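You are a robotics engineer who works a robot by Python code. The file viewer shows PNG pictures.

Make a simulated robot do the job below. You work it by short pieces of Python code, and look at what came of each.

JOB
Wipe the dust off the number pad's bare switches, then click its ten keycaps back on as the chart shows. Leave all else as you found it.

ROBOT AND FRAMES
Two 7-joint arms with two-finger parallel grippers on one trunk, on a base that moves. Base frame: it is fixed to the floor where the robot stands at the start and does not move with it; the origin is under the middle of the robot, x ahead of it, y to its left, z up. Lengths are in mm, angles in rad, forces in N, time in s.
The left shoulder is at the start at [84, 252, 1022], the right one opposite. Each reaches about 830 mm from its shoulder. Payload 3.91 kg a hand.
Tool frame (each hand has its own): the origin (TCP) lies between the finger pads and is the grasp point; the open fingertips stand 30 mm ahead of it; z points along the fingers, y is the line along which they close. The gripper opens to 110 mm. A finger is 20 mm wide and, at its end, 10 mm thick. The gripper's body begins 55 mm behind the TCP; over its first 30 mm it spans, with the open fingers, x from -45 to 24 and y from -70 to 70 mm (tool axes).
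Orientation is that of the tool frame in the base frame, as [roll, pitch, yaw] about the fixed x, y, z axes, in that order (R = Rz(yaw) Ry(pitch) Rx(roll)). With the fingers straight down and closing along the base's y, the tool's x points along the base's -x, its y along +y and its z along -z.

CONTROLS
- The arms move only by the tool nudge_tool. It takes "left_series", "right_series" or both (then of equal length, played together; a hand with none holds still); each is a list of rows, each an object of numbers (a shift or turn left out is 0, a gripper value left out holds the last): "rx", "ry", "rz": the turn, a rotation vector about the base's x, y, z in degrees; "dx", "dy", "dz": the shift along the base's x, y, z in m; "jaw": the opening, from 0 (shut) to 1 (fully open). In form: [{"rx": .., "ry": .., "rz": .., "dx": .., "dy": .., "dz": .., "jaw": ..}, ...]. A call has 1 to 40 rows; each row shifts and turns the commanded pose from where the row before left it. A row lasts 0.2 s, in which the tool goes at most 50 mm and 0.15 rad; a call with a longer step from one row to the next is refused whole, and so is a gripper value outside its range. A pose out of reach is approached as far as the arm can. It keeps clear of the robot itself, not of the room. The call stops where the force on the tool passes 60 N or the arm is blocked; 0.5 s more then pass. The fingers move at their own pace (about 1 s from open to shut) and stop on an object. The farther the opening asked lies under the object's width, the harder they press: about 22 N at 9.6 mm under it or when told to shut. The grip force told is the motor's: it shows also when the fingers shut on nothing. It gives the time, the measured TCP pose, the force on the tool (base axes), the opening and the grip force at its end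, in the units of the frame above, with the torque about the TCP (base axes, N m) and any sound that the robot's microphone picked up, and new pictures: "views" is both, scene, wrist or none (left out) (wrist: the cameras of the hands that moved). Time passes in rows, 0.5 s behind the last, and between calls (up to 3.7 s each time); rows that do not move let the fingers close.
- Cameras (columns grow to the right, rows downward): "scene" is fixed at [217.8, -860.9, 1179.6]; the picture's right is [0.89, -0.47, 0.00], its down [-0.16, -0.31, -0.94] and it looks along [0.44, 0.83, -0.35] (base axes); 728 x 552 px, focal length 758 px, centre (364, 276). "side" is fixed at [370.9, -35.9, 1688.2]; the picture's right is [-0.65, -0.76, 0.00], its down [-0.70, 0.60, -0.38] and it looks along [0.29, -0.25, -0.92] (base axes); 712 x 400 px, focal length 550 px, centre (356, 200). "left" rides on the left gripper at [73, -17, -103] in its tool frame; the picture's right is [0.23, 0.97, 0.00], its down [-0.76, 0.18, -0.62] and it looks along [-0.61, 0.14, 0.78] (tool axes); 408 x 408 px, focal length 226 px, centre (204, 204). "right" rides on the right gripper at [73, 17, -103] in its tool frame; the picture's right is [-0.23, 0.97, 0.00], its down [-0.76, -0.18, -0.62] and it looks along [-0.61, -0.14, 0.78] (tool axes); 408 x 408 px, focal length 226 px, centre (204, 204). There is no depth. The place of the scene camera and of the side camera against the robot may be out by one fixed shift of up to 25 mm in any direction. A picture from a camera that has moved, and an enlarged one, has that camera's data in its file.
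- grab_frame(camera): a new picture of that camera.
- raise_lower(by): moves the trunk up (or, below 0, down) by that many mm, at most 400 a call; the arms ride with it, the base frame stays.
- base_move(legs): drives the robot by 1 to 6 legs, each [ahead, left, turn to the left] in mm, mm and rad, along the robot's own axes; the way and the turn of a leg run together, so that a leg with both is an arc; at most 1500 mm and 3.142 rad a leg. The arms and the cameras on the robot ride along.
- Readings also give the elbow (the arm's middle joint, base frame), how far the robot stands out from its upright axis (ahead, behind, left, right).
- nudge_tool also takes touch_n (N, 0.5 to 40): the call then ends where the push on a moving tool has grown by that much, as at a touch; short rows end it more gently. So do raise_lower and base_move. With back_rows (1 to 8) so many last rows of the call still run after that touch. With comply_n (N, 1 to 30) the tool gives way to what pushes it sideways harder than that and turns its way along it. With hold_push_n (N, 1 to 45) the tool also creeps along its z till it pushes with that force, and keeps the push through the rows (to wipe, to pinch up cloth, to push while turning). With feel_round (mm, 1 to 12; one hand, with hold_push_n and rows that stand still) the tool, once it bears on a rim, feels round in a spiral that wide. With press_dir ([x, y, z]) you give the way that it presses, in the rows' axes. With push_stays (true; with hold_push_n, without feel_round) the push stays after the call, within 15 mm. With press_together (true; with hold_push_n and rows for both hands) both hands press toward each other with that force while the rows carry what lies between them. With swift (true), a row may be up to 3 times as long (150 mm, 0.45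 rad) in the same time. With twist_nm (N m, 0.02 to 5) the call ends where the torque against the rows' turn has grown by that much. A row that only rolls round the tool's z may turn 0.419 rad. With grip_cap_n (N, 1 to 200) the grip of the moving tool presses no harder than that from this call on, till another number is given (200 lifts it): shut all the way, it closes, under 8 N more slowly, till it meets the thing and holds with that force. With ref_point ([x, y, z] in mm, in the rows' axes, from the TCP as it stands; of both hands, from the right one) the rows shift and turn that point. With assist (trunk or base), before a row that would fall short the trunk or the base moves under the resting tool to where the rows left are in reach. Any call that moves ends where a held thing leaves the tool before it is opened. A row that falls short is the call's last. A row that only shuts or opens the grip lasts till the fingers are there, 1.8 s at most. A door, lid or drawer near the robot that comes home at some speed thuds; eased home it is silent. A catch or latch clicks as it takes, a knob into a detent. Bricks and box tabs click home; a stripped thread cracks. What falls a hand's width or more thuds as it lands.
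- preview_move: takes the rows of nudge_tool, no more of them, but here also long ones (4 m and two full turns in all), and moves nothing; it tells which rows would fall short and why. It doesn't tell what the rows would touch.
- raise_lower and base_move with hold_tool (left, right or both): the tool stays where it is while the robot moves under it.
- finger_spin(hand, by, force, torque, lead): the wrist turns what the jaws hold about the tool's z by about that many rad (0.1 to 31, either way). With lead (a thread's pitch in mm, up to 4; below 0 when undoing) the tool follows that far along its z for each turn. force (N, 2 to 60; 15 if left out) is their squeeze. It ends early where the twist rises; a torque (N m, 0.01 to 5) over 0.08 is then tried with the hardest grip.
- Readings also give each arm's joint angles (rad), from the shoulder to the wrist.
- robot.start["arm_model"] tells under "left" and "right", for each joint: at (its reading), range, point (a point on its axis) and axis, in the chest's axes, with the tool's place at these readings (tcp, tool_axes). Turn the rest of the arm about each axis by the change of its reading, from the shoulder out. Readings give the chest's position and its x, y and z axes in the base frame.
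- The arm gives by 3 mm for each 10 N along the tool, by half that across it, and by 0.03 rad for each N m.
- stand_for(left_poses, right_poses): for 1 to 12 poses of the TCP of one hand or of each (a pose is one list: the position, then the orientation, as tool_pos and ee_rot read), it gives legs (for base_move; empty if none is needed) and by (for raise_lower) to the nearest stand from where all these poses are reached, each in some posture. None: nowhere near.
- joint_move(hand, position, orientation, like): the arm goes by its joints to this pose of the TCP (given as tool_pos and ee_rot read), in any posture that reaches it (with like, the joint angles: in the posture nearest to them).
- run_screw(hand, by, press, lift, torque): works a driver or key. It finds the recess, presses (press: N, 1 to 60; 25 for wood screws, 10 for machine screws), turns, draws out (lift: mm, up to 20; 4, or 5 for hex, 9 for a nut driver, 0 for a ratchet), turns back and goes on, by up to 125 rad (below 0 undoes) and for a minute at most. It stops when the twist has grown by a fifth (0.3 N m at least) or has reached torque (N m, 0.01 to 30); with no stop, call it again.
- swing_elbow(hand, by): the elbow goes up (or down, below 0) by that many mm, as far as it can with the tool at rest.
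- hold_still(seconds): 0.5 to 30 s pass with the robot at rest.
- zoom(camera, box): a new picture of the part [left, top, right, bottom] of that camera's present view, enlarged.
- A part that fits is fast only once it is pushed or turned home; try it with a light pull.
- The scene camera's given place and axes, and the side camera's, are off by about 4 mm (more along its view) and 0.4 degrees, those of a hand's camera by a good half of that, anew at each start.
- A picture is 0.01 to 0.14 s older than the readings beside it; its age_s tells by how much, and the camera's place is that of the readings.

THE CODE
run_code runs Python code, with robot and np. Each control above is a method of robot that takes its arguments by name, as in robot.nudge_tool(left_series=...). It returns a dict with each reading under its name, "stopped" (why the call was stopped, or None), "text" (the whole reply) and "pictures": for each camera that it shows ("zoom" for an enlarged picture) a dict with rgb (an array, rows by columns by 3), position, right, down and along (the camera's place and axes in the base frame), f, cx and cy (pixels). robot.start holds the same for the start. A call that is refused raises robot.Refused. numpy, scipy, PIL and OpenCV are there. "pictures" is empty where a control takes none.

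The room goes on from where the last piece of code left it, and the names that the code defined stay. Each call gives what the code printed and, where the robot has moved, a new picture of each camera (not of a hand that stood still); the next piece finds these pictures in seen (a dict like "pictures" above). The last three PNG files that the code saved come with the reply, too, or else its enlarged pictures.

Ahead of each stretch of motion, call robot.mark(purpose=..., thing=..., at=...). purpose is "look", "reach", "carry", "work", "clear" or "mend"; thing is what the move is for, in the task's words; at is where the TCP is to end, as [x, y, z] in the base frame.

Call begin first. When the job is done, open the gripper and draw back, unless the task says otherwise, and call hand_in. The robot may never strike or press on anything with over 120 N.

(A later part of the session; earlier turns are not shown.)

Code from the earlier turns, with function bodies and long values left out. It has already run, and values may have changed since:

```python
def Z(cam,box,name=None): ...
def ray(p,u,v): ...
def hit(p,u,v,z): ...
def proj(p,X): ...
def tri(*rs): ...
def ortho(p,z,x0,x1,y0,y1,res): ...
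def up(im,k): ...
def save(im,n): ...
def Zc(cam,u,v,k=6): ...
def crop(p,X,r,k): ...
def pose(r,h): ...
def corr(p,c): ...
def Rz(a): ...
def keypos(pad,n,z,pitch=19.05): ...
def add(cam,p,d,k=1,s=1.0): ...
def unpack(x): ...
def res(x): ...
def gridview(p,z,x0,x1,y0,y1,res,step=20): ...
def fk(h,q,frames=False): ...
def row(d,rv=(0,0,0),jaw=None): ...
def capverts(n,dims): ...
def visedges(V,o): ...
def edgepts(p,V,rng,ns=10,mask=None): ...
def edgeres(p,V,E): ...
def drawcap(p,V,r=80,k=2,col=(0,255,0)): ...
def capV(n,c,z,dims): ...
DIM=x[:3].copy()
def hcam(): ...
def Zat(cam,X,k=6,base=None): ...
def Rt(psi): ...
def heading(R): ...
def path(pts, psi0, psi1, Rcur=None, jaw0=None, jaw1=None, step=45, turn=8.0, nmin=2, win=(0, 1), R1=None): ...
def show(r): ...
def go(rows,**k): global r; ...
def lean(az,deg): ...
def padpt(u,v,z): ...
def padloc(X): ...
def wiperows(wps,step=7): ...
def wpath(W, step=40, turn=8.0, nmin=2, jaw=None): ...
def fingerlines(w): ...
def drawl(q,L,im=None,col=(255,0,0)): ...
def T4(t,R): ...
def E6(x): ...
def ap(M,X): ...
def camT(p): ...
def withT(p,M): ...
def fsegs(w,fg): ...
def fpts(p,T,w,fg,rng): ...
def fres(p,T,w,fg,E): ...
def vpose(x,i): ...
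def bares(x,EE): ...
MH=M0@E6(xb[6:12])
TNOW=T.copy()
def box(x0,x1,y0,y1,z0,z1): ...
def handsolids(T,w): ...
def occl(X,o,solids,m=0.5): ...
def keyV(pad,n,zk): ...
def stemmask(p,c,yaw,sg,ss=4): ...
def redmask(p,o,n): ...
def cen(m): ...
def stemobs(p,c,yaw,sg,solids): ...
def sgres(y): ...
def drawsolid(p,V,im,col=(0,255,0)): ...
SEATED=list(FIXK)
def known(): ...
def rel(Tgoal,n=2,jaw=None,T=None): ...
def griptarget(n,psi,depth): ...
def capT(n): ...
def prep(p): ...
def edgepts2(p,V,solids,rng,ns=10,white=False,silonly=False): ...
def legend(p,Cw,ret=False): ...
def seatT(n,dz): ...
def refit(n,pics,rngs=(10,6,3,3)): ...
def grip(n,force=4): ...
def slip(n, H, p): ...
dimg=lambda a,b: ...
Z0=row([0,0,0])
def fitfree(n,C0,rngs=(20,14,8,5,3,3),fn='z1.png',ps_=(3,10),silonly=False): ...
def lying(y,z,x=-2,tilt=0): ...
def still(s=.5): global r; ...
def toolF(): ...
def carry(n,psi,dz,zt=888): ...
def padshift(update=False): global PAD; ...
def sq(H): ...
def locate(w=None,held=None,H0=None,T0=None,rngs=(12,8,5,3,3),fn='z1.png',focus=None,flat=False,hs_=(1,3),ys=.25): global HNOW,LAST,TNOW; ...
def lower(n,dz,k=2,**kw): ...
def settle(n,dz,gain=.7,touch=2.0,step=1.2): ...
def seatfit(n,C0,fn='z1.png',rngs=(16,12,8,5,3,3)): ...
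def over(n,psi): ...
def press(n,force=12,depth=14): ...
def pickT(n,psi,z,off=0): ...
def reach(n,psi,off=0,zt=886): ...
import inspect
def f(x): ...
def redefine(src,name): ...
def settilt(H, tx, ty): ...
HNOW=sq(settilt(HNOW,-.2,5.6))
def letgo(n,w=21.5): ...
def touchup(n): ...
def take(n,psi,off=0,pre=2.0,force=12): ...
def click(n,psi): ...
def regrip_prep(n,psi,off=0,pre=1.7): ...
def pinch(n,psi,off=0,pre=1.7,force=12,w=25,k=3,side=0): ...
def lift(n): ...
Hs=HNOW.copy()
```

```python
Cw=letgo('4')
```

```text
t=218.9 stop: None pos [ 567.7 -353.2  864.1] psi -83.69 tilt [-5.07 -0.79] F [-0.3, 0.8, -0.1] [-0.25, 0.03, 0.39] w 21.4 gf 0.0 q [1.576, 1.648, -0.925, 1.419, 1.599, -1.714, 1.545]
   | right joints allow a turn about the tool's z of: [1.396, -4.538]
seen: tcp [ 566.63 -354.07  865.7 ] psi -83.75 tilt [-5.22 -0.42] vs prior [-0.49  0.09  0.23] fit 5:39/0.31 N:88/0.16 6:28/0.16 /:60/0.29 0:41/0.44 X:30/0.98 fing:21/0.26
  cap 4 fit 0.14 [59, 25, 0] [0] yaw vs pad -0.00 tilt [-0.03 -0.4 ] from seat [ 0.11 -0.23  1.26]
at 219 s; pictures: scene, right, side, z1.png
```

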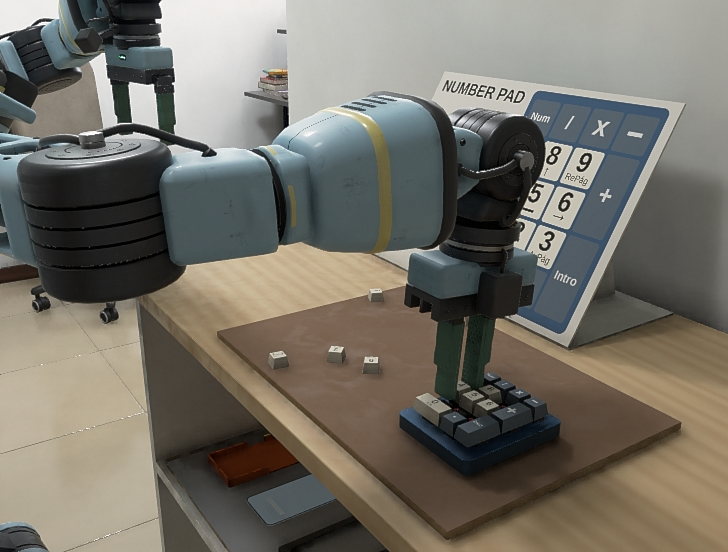

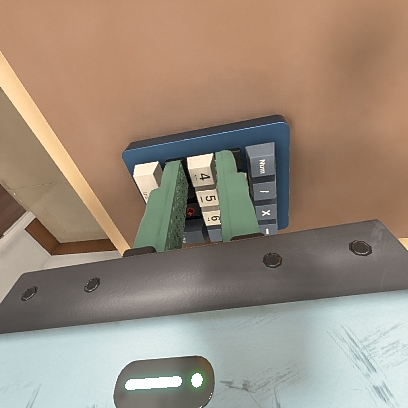

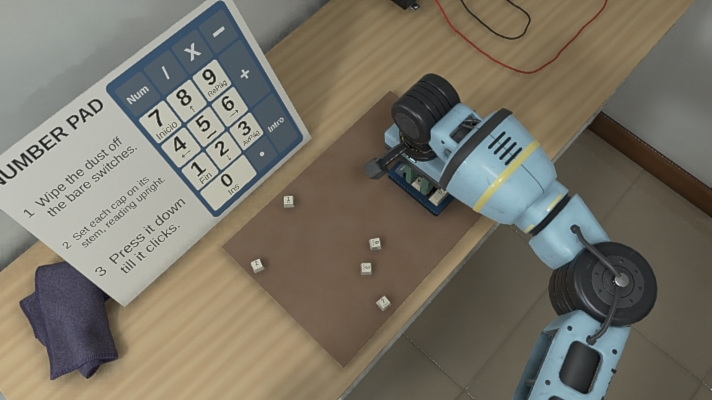

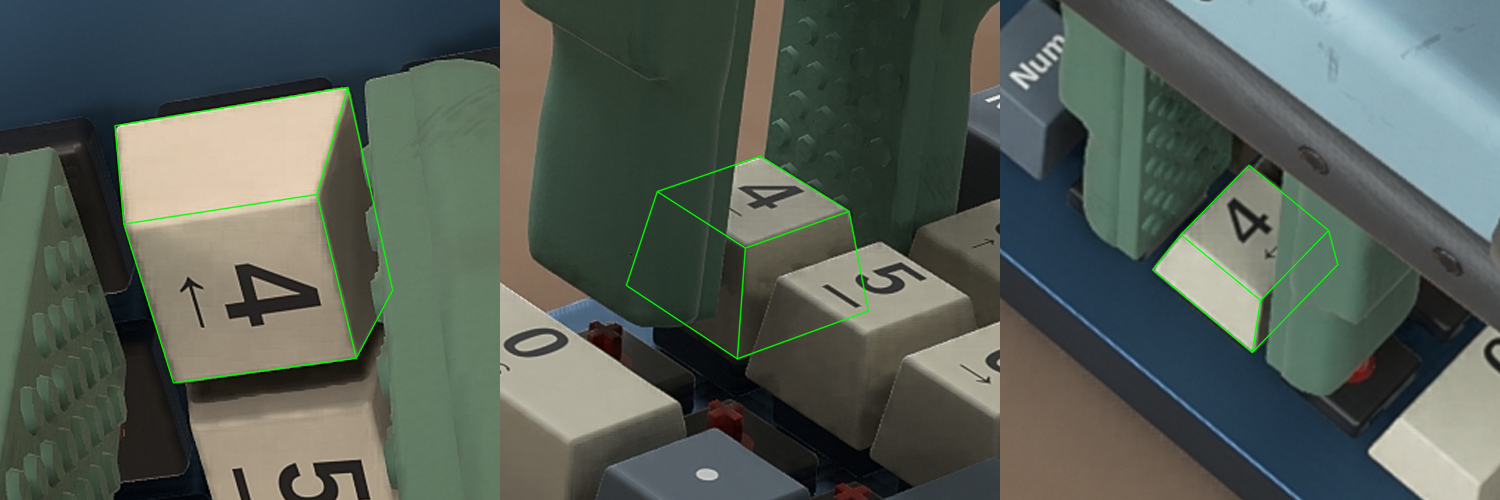

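```python
click('4',-84)
assert '4' in SEATED
reach('2',-16,0);touchup('2')
```

```text
t=220.5 stop: None pos [ 565.2 -354.5  874.3] psi -84.03 tilt [ 0.29 -0.83] F [0.4, 0.4, 0.1] [-0.02, 0.09, 0.1] w 0.0 gf 16.5 q [1.658, 1.716, -1.0, 1.494, 1.623, -1.628, 1.564]
   | right joints allow a turn about the tool's z of: [1.396, -4.538]
t=222.4 stop: stopped in row 7 (right hand): the force on the tool changed by as much as was asked; the commanded pose now lies on the row's line, as far along as the tool got pos [ 565.4 -355.   871.8] psi -84.03 tilt [ 0.56 -0.63] F [-0.1, 0.4, 2.8] None w 0.0 gf 15.8 q [1.648, 1.717, -1.007, 1.492, 1.63, -1.607, 1.562]
   | right joints allow a turn about the tool's z of: [1.396, -4.538]
   | heard: snap
   | stopped in row 7 (right hand): the force on the tool changed by as much as was asked; the commanded pose now lies on the row's line, as far along as the tool got
seen: tcp [ 564.55 -355.03  872.23] psi -84.07 tilt [ 0.43 -0.31] vs prior [-0.47  1.28 -0.4 ] fit 8:43/0.30 N:90/0.31 0:60/0.31 /:72/0.30 X:70/0.30 +:24/0.15 -:70/0.30 fing:10/1.49
  cap 4 fit 0.15 [24, 28, 0] [] yaw vs pad 1.43 tilt [-1.4  -1.32] from seat [0.21 0.03 0.04]
SEATED ['N', '/', 'X', '-', '+', 'I', '.', '5', '6', '8', '0', '4']
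11 every row is in reach
t=225.5 stop: None pos [636.3 -67.8 855.2] psi -16.13 tilt [ 0.26 -0.53] F [0.0, 0.6, -0.5] [0.02, -0.13, 0.01] w 25.2 gf 0.0 q [1.763, 1.121, -0.949, 1.705, 1.414, -1.836, 1.086]
   | right joints allow a turn about the tool's z of: [1.92, -4.014]
seen: tcp [634.91 -68.2  855.27] psi -16.19 tilt [ 0.04 -0.2 ] vs prior [-0.61 -0.39 -0.59] fit 2:74/0.23 fing:2/0.01
2 moved [ 0.04 -0.01  0.26] 0.2532926244681253
seen: tcp [634.92 -68.21 855.31] psi -16.18 tilt [ 0.04 -0.2 ] vs prior [-0.59 -0.39 -0.55] fit 2:74/0.29 fing:5/0.50
at 226 s; pictures: scene, right, side, z1.png, z2.png
```

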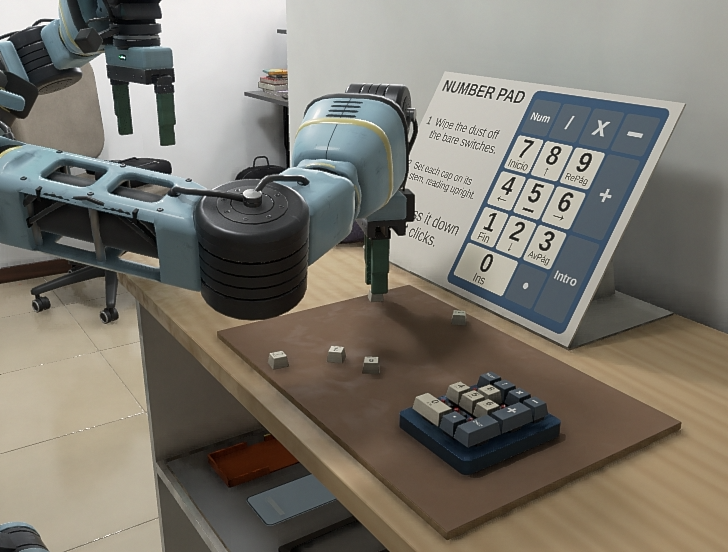

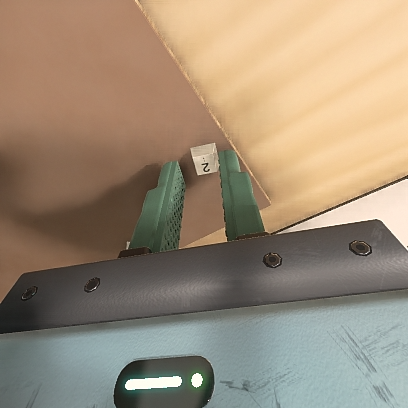

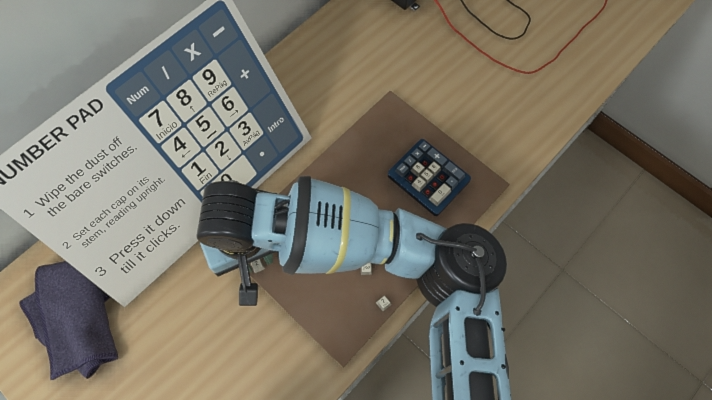

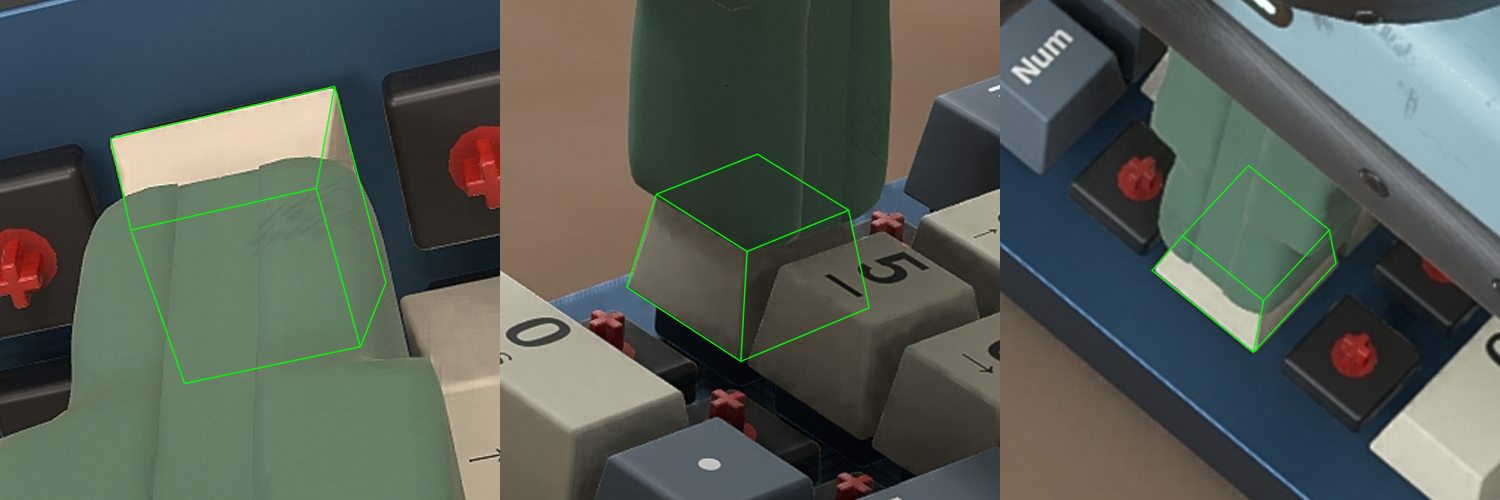

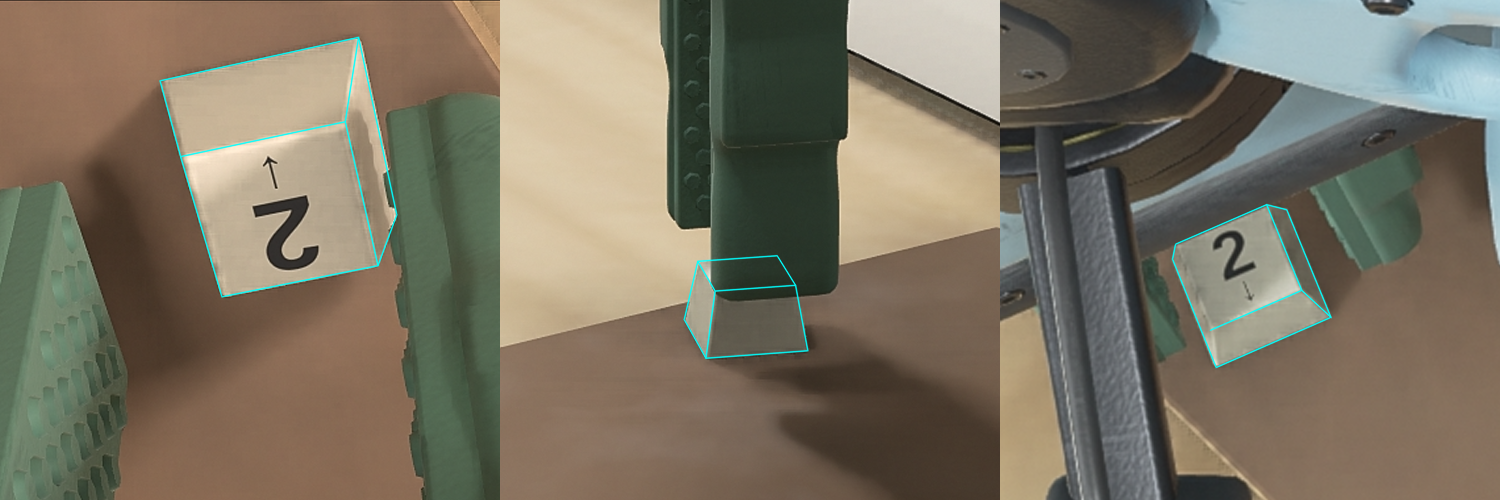

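```python
redefine(inspect.getsource(over).replace("877.0","878.0"),'over')
pinch('2',-16,0,pre=1.8)
```

```text
t=226.8 stop: None pos [636.5 -64.2 837.4] psi -15.68 tilt [ 0.57 -0.31] F [1.5, -0.1, 3.5] [0.14, -0.24, 3.65] w 25.0 gf 0.1 q [1.731, 1.115, -0.956, 1.702, 1.396, -1.801, 1.077]
   | right joints allow a turn about the tool's z of: [1.92, -4.014]
seen: tcp [636.09 -65.44 838.93] psi -15.71 tilt [ 0.26 -0.05] vs prior [ 0.05 -0.48 -0.03] fit 2:86/0.29 fing:14/0.26
before grip [ 0.38 -0.42 30.33] tilt [-0.26  0.02] yaw -179.95360990160896
t=228.0 stop: None pos [636.  -64.4 837.4] psi -15.73 tilt [ 0.55 -0.18] F [0.8, 0.4, 5.6] [0.47, 0.14, 4.22] w 17.3 gf 10.9 q [1.728, 1.119, -0.955, 1.707, 1.398, -1.794, 1.077]
   | right joints allow a turn about the tool's z of: [1.92, -4.014]
seen: tcp [635.94 -65.46 838.28] psi -15.72 tilt [0.3  0.16] vs prior [ 0.16 -0.22 -0.3 ] fit fing:8/0.44 heldH:52/0.25 heldS:24/0.01 leg:2/0.27
  cap in tool [ 1.26 -0.   30.13] tilt [0.05 0.19] | yaw vs pad -21.77 tilt [-0.3   0.04] | from seat (u,v,z) [119.86 300.25 -21.53]
at 228 s; pictures: scene, right, side, z3.png
```

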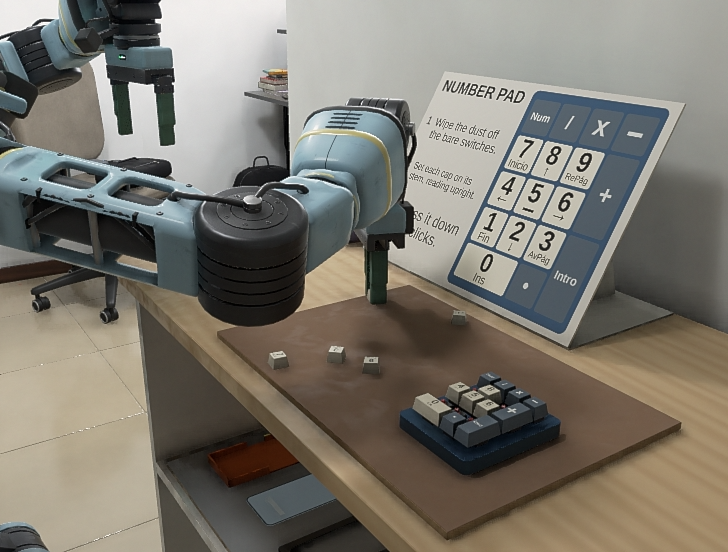

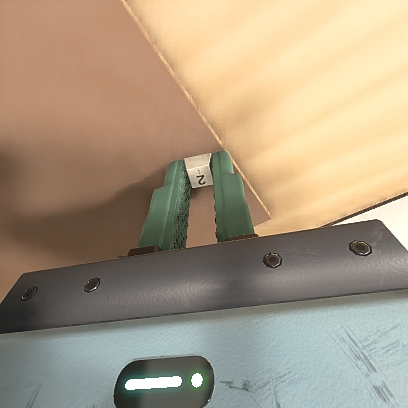

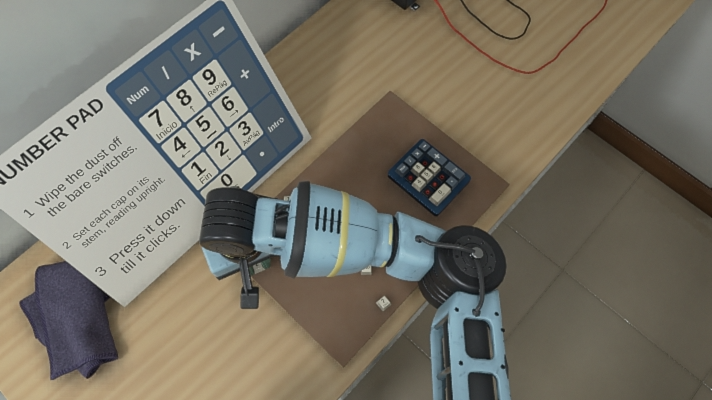

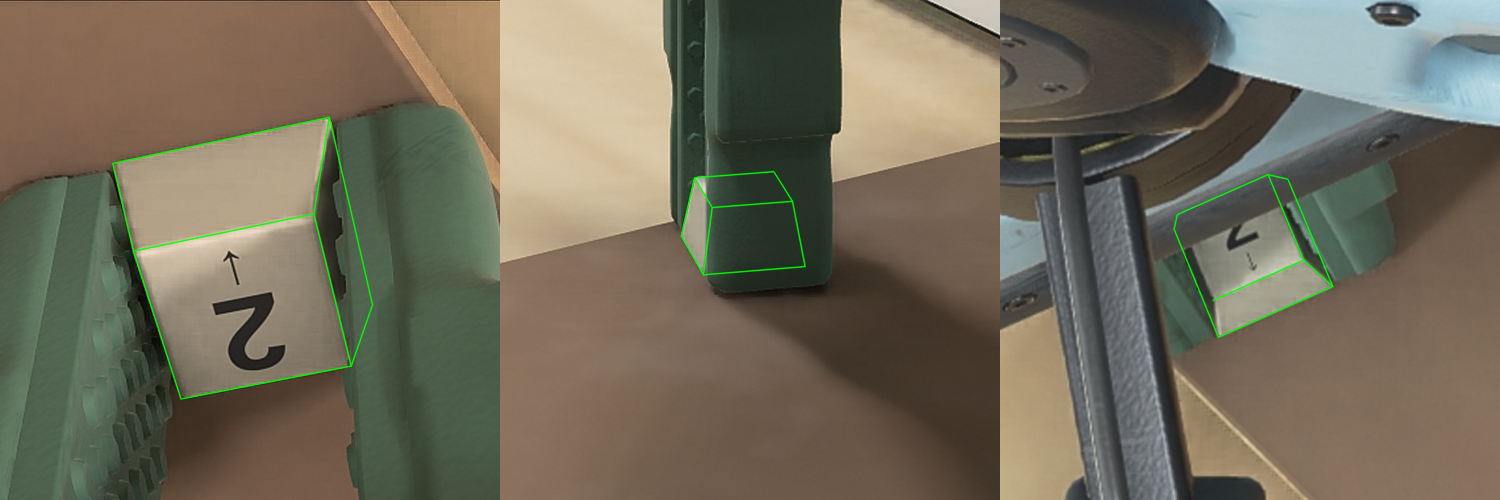

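```python
lift('2')
```

```text
t=229.1 stop: None pos [636.5 -63.7 841.6] psi -15.73 tilt [ 0.58 -0.07] F [0.3, -0.5, -0.2] [0.18, 0.18, -0.02] w 17.3 gf 10.6 q [1.733, 1.119, -0.951, 1.707, 1.4, -1.801, 1.079]
   | right joints allow a turn about the tool's z of: [1.92, -4.014]
seen: tcp [635.85 -65.58 841.49] psi -15.67 tilt [0.29 0.24] vs prior [-0.02 -0.5  -1.14] fit fing:9/0.51 heldH:52/0.24 heldS:24/0.01 leg:2/0.28
  cap in tool [ 1.29 -0.01 30.23] tilt [-0.61  0.12] | yaw vs pad -21.72 tilt [ 0.33 -0.29] | from seat (u,v,z) [119.73 300.19 -18.42]
at 229 s; pictures: scene, right, side, z3.png
```

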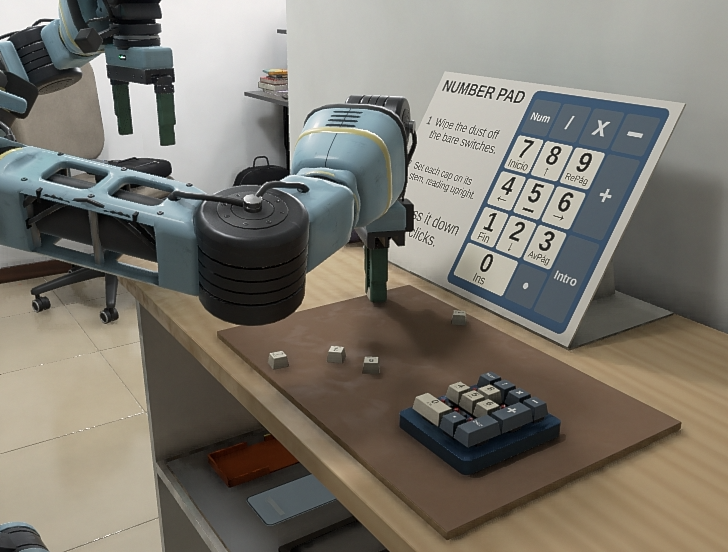

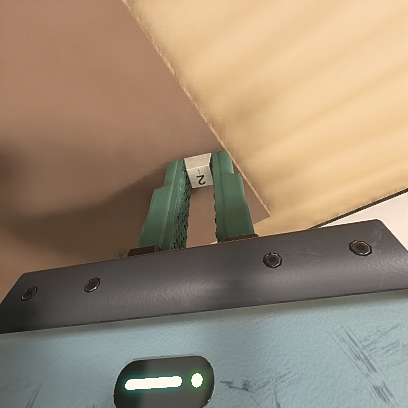

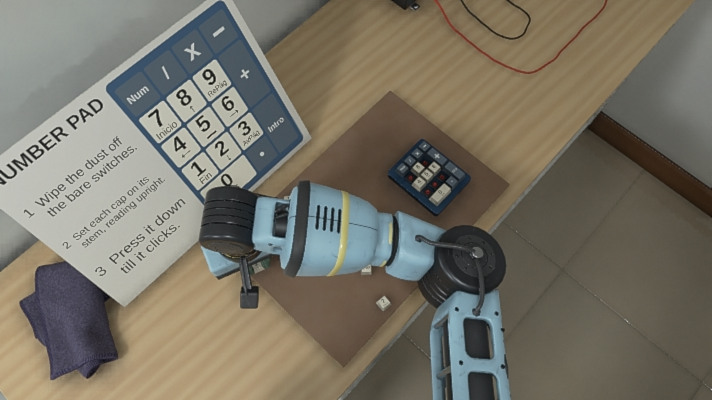

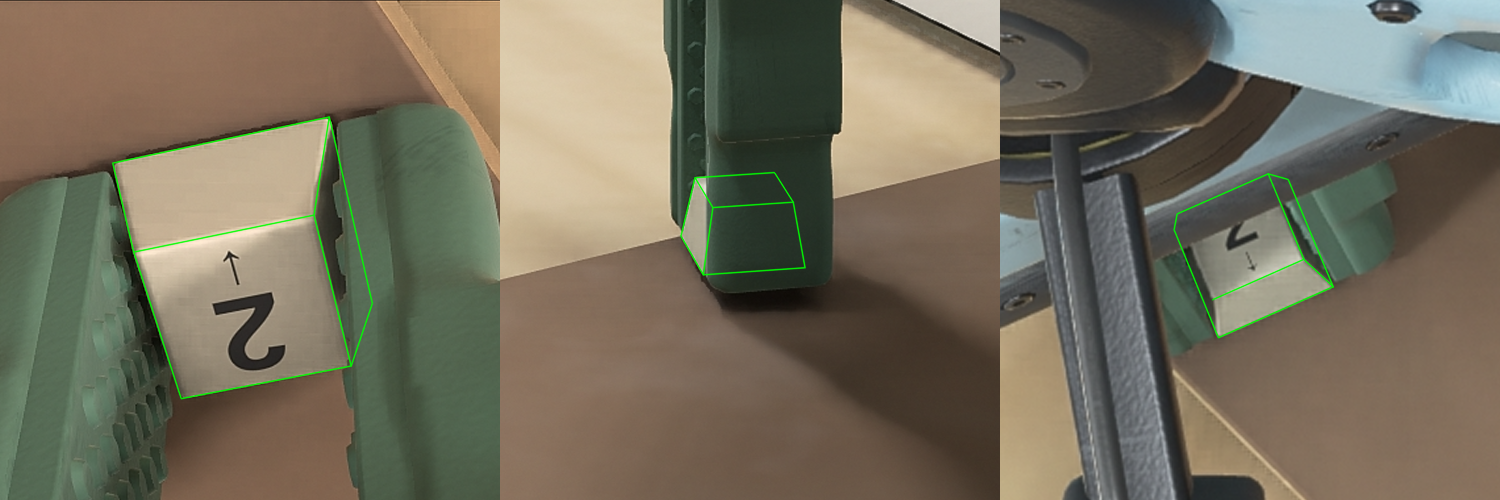

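```python
def steady(n,s=1.0):
    Hs=HNOW.copy();a=proj(withT(LAST['hz'],MH),ap(Hs,capverts(n,DIM)))
    still(s);locate(held=n,H0=sq(Hs),hs_=(1.0,6),fn=None)
    d=np.abs(proj(withT(LAST['hz'],MH),ap(HNOW,capverts(n,DIM)))-a)[[0,1,2,3,4,5,6,7]].mean();print('moved px',d);return d<.7
assert steady('2',.8)
carry('2',6,15.5,zt=884)
```

```text
t=229.9 stop: None pos [636.5 -63.6 841.6] psi -15.73 tilt [ 0.58 -0.07] F [0.5, -0.7, 0.7] [0.0, 0.35, 0.12] w 17.3 gf 10.9 q [1.733, 1.119, -0.951, 1.707, 1.4, -1.801, 1.079]
seen: tcp [635.88 -65.5  841.48] psi -15.67 tilt [0.29 0.24] vs prior [ 0.01 -0.53 -1.15] fit fing:8/0.58 heldH:52/0.24 heldS:24/0.03 leg:2/0.28
  cap in tool [ 1.28 -0.01 30.25] tilt [-0.65  0.1 ] | yaw vs pad -21.71 tilt [ 0.36 -0.32] | from seat (u,v,z) [119.78 300.27 -18.45]
moved px 0.02595642533596365
12 every row is in reach
t=233.2 stop: None pos [ 548.  -374.2  875.4] psi 5.99 tilt [ 0.73 -0.36] F [0.3, -0.3, -0.2] [0.06, -0.03, 0.11] w 17.3 gf 10.9 q [1.655, 1.775, -1.042, 1.492, 1.663, -1.583, -0.061]
   | right joints allow a turn about the tool's z of: [2.967, -2.793]
seen: tcp [ 548.38 -374.14  875.56] psi 5.95 tilt [ 0.5  -0.14] vs prior [ 0.16  0.62 -0.33] fit 0:70/0.30 .:87/0.15 8:28/0.37 I:76/0.15 /:19/0.30 X:56/0.60 fing:19/0.25 heldH:52/0.25 heldS:36/0.38 leg:2/0.24
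  cap in tool [ 1.26 -0.01 30.33] tilt [-0.69  0.07] | yaw vs pad -0.05 tilt [0.18 0.27] | from seat (u,v,z) [ 0.05  1.97 15.54]
at 233 s; pictures: scene, right, side, z1.png
```

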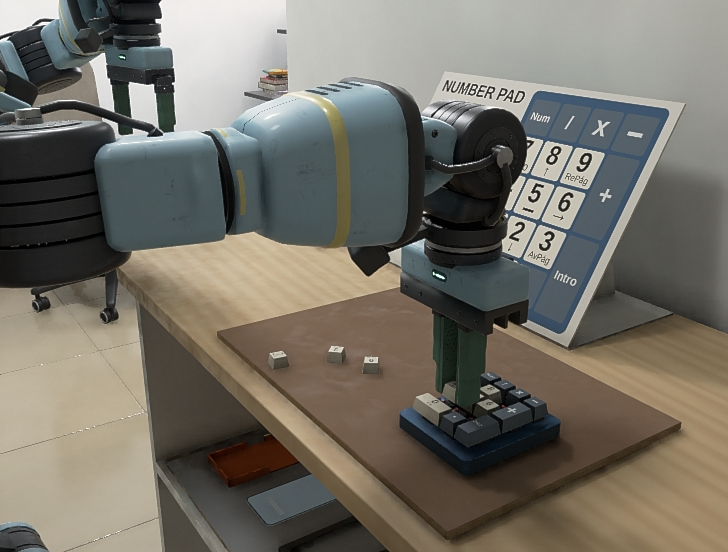

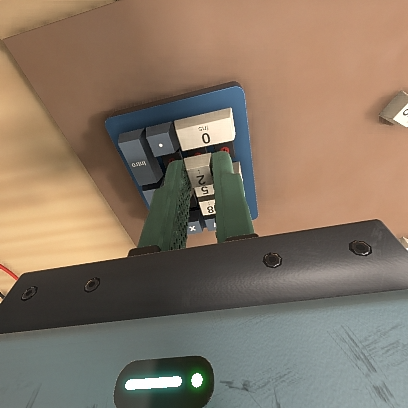

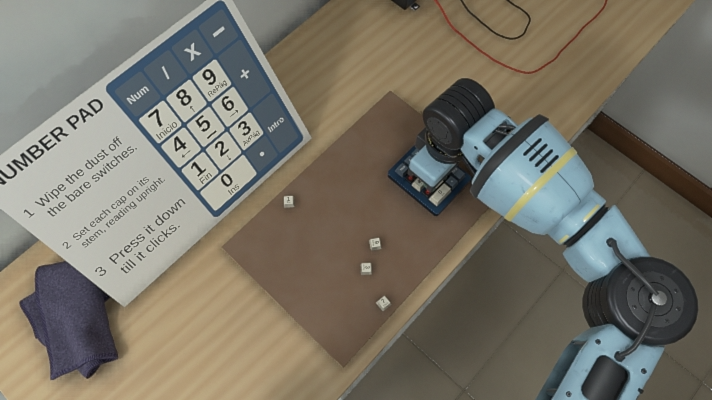

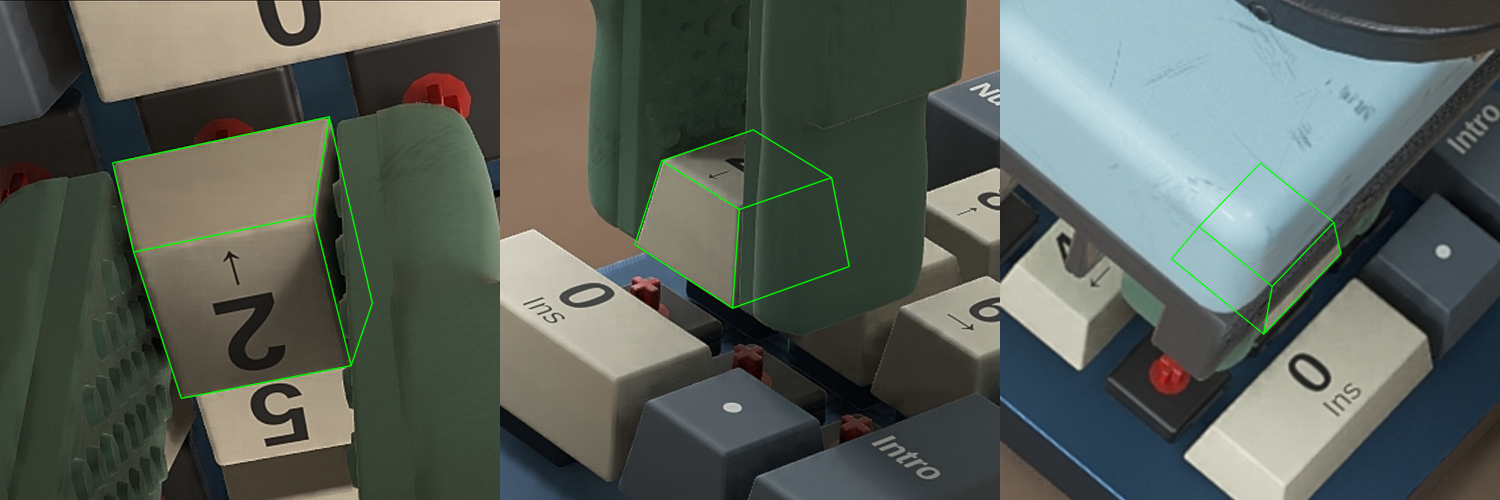

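```python
def settle(n,dz,gain=.7,touch=2.0,step=1.2,bias=(0,0)):
    Cw=TNOW@HNOW;S_=seatT(n,dz);d=S_[:3,3]+S_[:3,0]*bias[0]+S_[:3,1]*bias[1]-Cw[:3,3];k=max(1,int(np.ceil(-d[2]/step)))
    robot.mark(purpose='carry',thing='keycap '+n,at=(TNOW[:3,3]+d).tolist())
    go([row([gain*d[0],gain*d[1],d[2]/k])]+[row([0,0,d[2]/k])]*(k-1)+[Z0]*3,touch_n=touch)
    locate(held=n,H0=sq(HNOW),hs_=(.12,.6))
settle('2',8.3,gain=.8,step=2.5,bias=(-.25,0))
```

```text
t=234.6 stop: None pos [ 549.3 -376.3  867.4] psi 5.99 tilt [ 0.73 -0.36] F [-0.4, 0.1, 0.3] [-0.08, -0.22, -0.01] w 17.3 gf 10.2 q [1.646, 1.777, -1.059, 1.489, 1.667, -1.559, -0.066]
   | right joints allow a turn about the tool's z of: [2.967, -2.793]
seen: tcp [ 548.54 -375.88  868.18] psi 5.92 tilt [ 0.48 -0.12] vs prior [-0.29  0.19 -0.55] fit 0:70/0.30 .:90/0.22 8:24/0.60 I:69/0.15 fing:19/0.37 heldH:52/0.24 heldS:25/0.25 leg:2/0.27
  cap in tool [ 1.24 -0.01 30.36] tilt [-0.8   0.04] | yaw vs pad -0.11 tilt [0.31 0.25] | from seat (u,v,z) [0.03 0.22 8.14]
at 235 s; pictures: scene, right, side, z1.png
```

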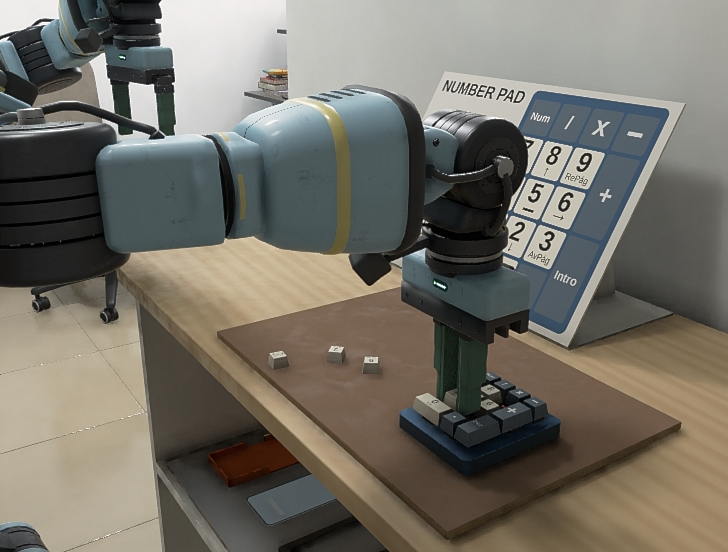

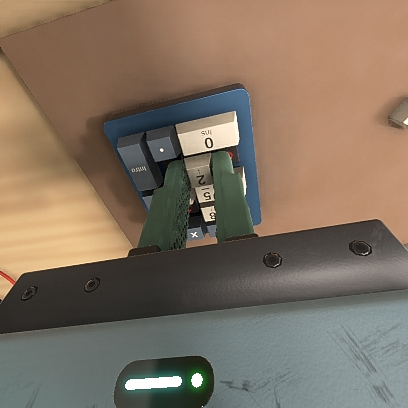

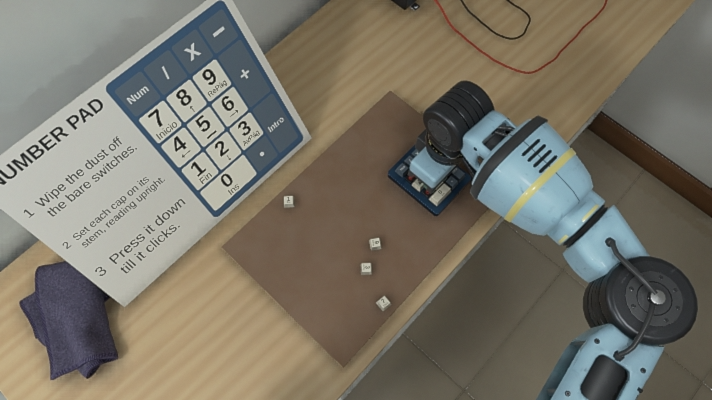

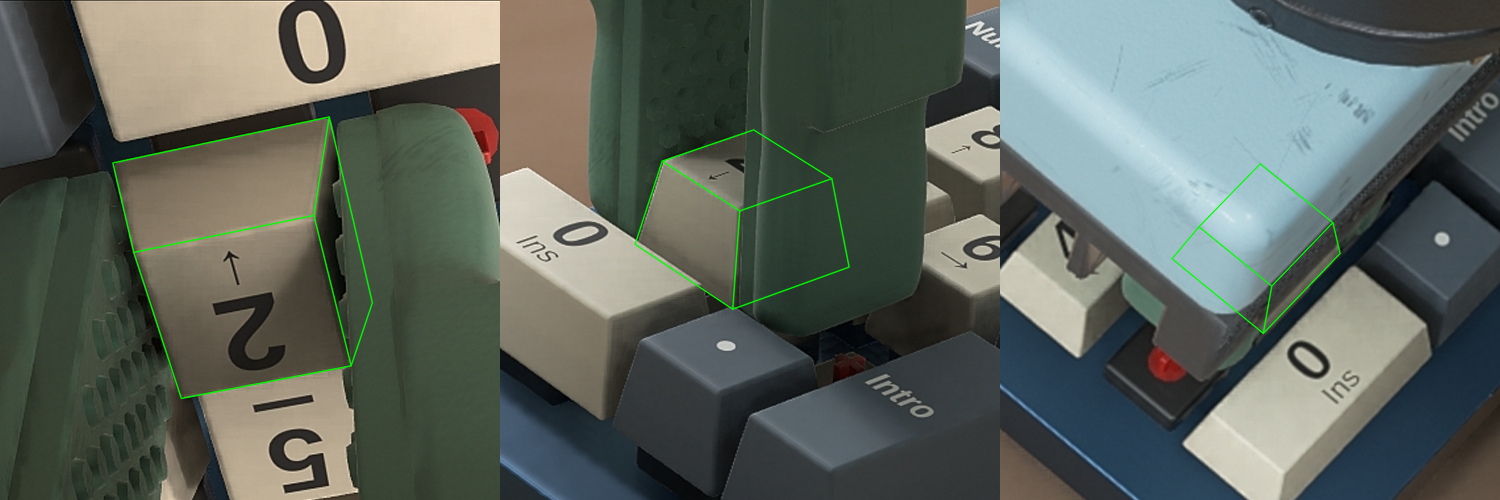

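```python
Cw=letgo('2')
```

```text
t=235.6 stop: None pos [ 549.3 -376.4  867.4] psi 6.45 tilt [ 0.74 -0.41] F [0.1, 0.4, 0.4] [0.06, -0.07, -0.1] w 21.0 gf 0.1 q [1.646, 1.777, -1.059, 1.489, 1.667, -1.559, -0.075]
   | right joints allow a turn about the tool's z of: [2.967, -2.793]
seen: tcp [ 548.47 -375.81  868.23] psi 6.42 tilt [ 0.45 -0.19] vs prior [-0.24  1.13  0.08] fit 5:51/0.45 0:70/0.37 .:90/0.30 8:31/0.30 I:66/0.15 fing:27/0.62
  cap 2 fit 0.15 [51, 19, 0] [0] yaw vs pad 0.45 tilt [ 0.21 -0.63] from seat [0.02 0.22 1.24]
at 236 s; pictures: scene, right, side, z1.png
```

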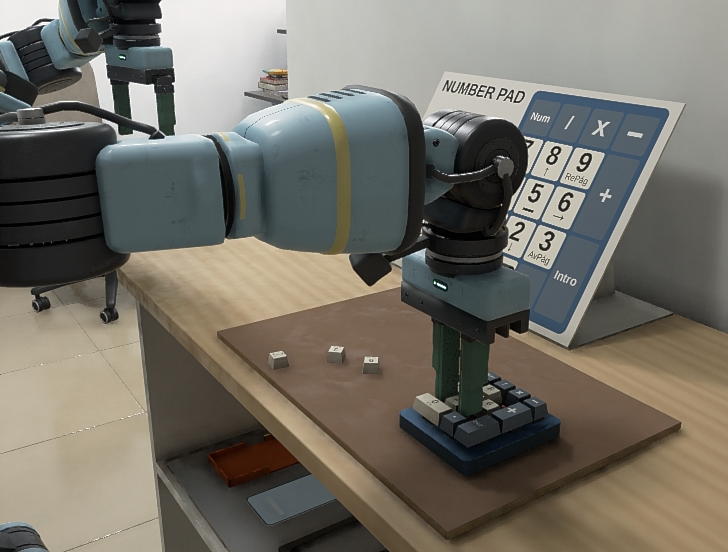

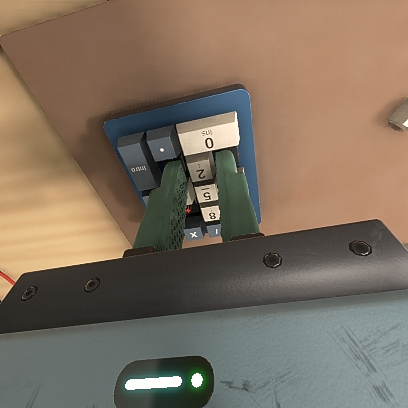

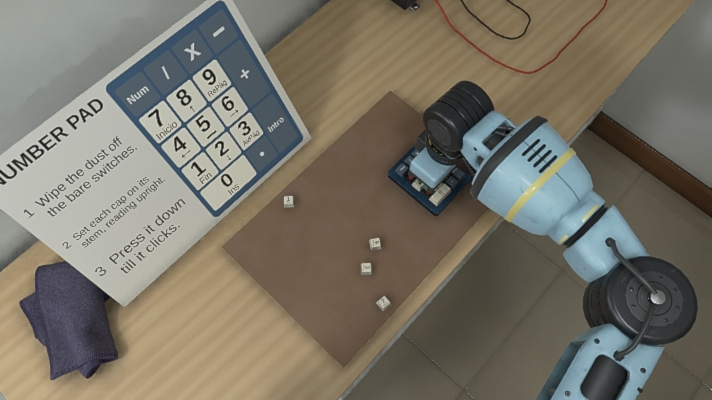

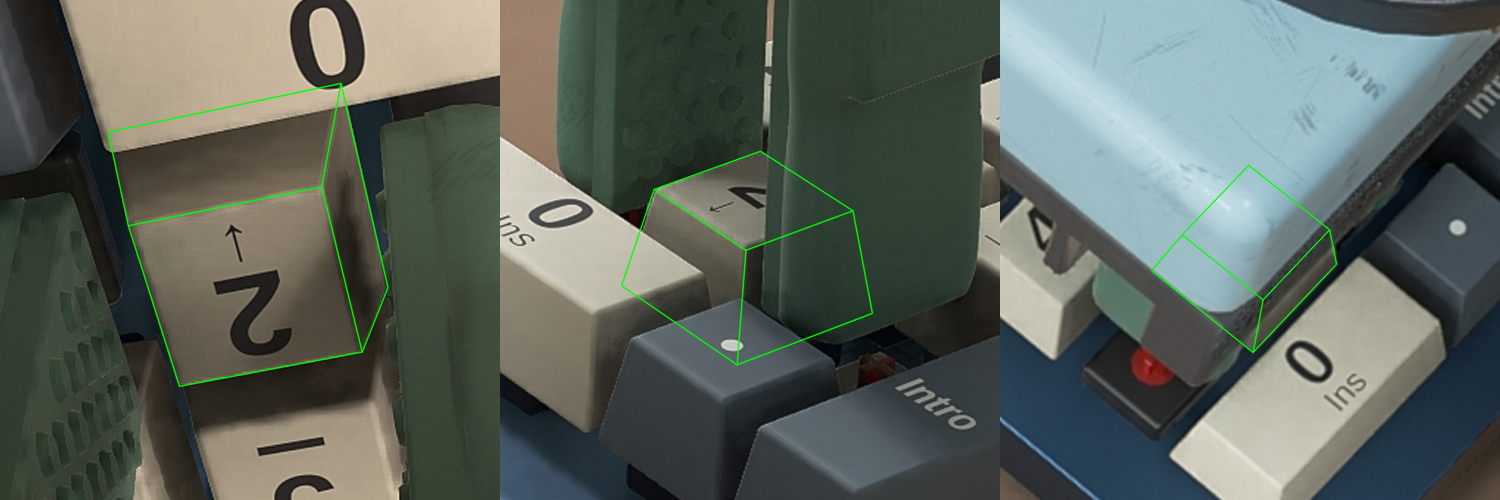

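```python
click('2',6)
assert '2' in SEATED
reach('9',-30.3,0);touchup('9')
```

```text
t=236.8 stop: None pos [ 547.9 -375.5  876.6] psi 5.94 tilt [ 0.36 -0.17] F [0.5, 0.6, 0.2] [0.14, 0.1, -0.29] w 0.0 gf 16.2 q [1.649, 1.775, -1.033, 1.48, 1.667, -1.595, -0.07]
   | right joints allow a turn about the tool's z of: [2.967, -2.793]
t=238.8 stop: stopped in row 7 (right hand): the force on the tool changed by as much as was asked; the commanded pose now lies on the row's line, as far along as the tool got pos [ 548.2 -375.4  871.6] psi 5.82 tilt [ 0.31 -0.18] F [1.3, 0.1, 2.5] None w 0.0 gf 17.3 q [1.639, 1.773, -1.042, 1.477, 1.669, -1.576, -0.072]
   | right joints allow a turn about the tool's z of: [2.967, -2.793]
   | heard: snap
   | stopped in row 7 (right hand): the force on the tool changed by as much as was asked; the commanded pose now lies on the row's line, as far along as the tool got
seen: tcp [ 548.06 -376.47  872.03] psi 5.84 tilt [0.07 0.05] vs prior [-0.1   0.6  -0.61] fit 0:70/0.30 .:89/0.29 4:44/0.15 I:84/0.15 +:35/0.30 fing:10/0.06
  cap 2 fit 0.14 [6, 16, 0] [] yaw vs pad -0.91 tilt [-0.23 -2.  ] from seat [ 0.01 -0.09  0.26]
SEATED ['N', '/', 'X', '-', '+', 'I', '.', '5', '6', '8', '0', '4', '2']
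7 every row is in reach
t=241.1 stop: None pos [ 538.8 -234.   855.1] psi -30.11 tilt [ 0.39 -0.12] F [-0.5, 0.2, -0.2] [-0.03, -0.06, 0.04] w 25.0 gf 0.0 q [1.578, 1.731, -0.977, 1.901, 1.651, -1.539, 1.019]
   | right joints allow a turn about the tool's z of: [1.92, -4.014]
seen: tcp [ 538.52 -234.86  854.49] psi -30.04 tilt [0.11 0.15] vs prior [-0.23 -0.11 -1.38] fit 9:90/0.30 3:90/0.31 fing:17/1.51
9 moved [-0.06 -0.04 -0.3 ] 0.48987262231617734
seen: tcp [ 538.47 -234.89  854.51] psi -30.07 tilt [0.11 0.15] vs prior [-0.27 -0.14 -1.36] fit 9:90/0.29 3:90/0.28 fing:17/1.52
at 241 s; pictures: scene, right, side, z1.png, z2.png
```

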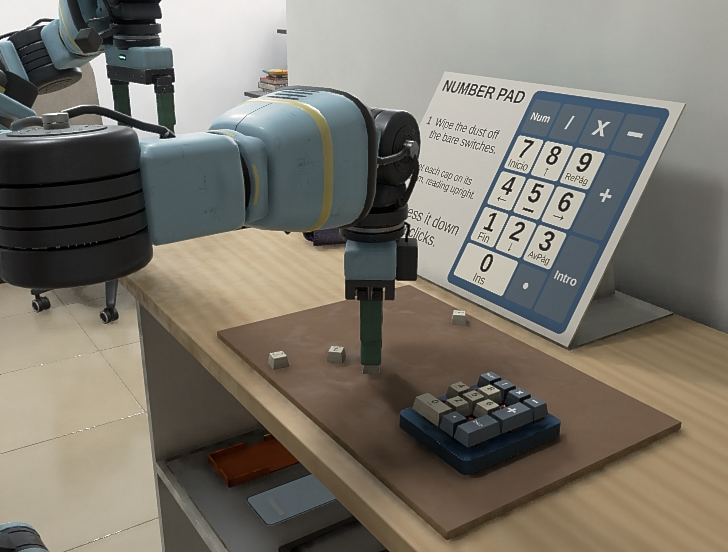

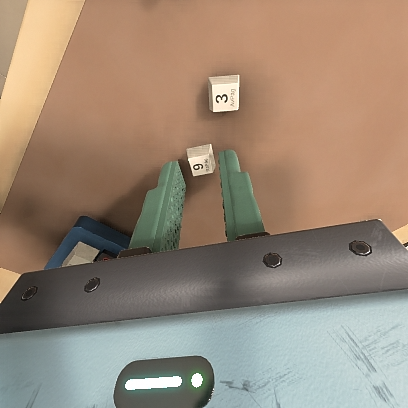

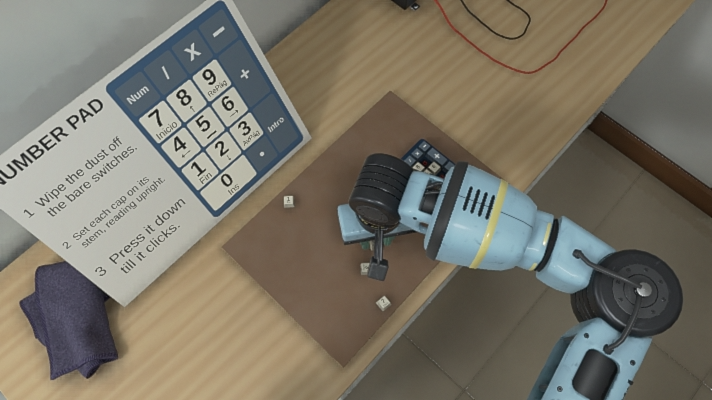

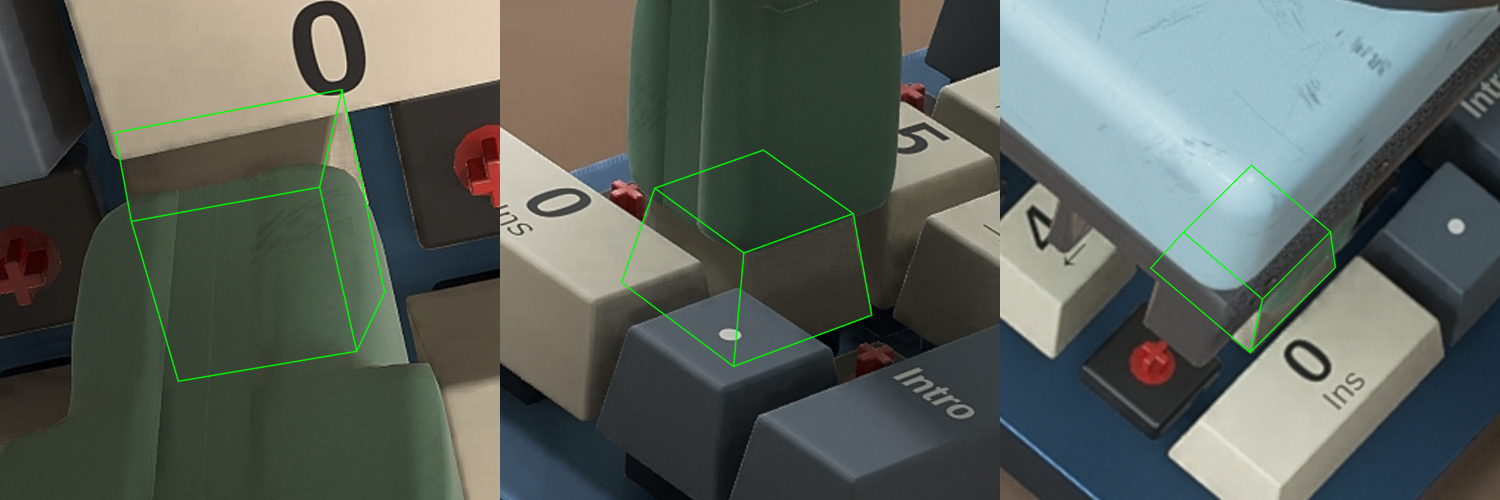

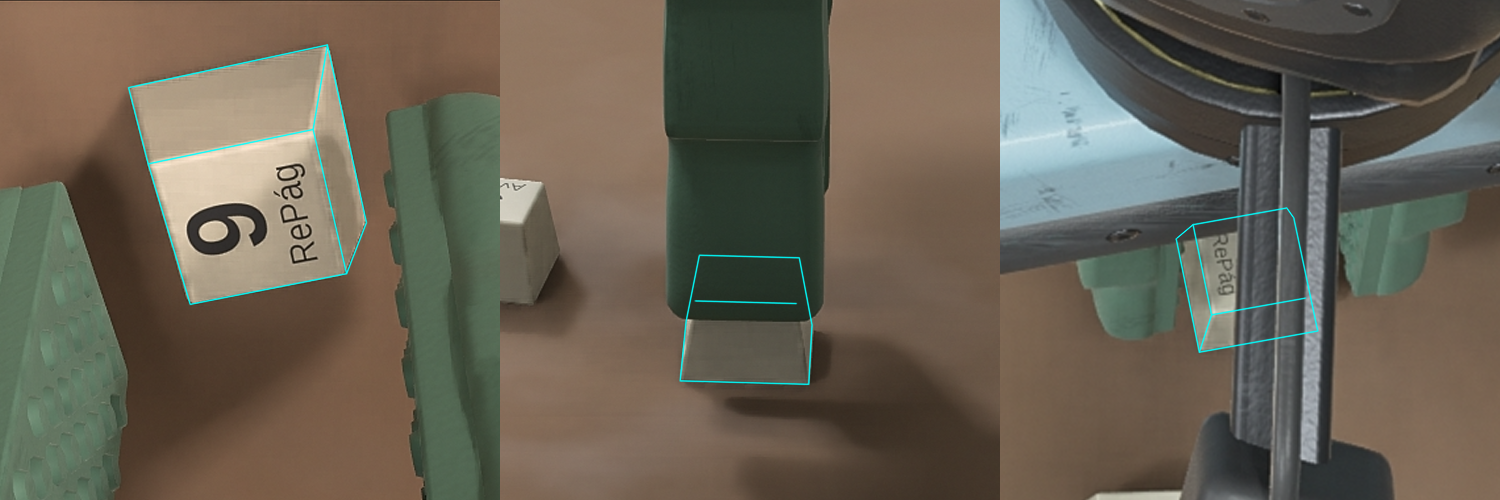

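```python
pinch('9',-30.3,0,pre=1.8);lift('9')
```

```text
t=242.4 stop: None pos [ 538.7 -234.9  837. ] psi -30.57 tilt [ 0.41 -0.2 ] F [-0.3, -0.5, 2.7] [-0.44, 0.07, 3.05] w 25.0 gf 0.1 q [1.553, 1.731, -1.005, 1.902, 1.637, -1.489, 1.028]
   | right joints allow a turn about the tool's z of: [1.92, -4.014]
seen: tcp [ 538.45 -235.16  838.43] psi -30.53 tilt [0.19 0.12] vs prior [ 0.2   0.18 -0.04] fit 9:90/0.16 3:90/0.34 fing:17/1.52
before grip [ 0.46  0.22 29.83] tilt [-0.1  0.2] yaw -89.95891227395396
t=243.6 stop: None pos [ 539.  -234.5  836.9] psi -30.97 tilt [ 0.15 -0.2 ] F [0.6, 1.8, 3.8] [0.46, 1.26, 4.22] w 17.4 gf 10.2 q [1.552, 1.73, -1.004, 1.901, 1.639, -1.491, 1.033]
   | right joints allow a turn about the tool's z of: [1.92, -4.014]
seen: tcp [ 538.68 -234.78  838.  ] psi -30.99 tilt [-0.03  0.16] vs prior [-0.31  0.33 -0.61] fit 3:90/0.29 fing:15/1.49 heldH:39/0.10 leg:2/0.07
  cap in tool [ 0.19  0.   29.17] tilt [-0.13  7.16] | yaw vs pad -127.13 tilt [3.83 5.92] | from seat (u,v,z) [-32.07 160.93 -20.84]
t=244.7 stop: None pos [ 539.2 -234.   841.8] psi -30.86 tilt [ 0.04 -0.26] F [-0.1, 0.3, -0.3] [-0.13, 0.02, 0.05] w 17.4 gf 10.9 q [1.555, 1.728, -0.995, 1.901, 1.641, -1.506, 1.033]
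   | right joints allow a turn about the tool's z of: [1.92, -4.014]
seen: tcp [ 538.69 -234.92  841.36] psi -30.85 tilt [-0.2  0.1] vs prior [-0.27 -0.17 -1.21] fit 3:90/0.32 fing:15/1.46 heldH:39/0.14 leg:2/0.04
  cap in tool [ 0.27  0.   29.08] tilt [-0.2   7.26] | yaw vs pad -126.97 tilt [4.1  6.02] | from seat (u,v,z) [-32.22 160.81 -17.39]
at 245 s; pictures: scene, right, side, z3.png
```

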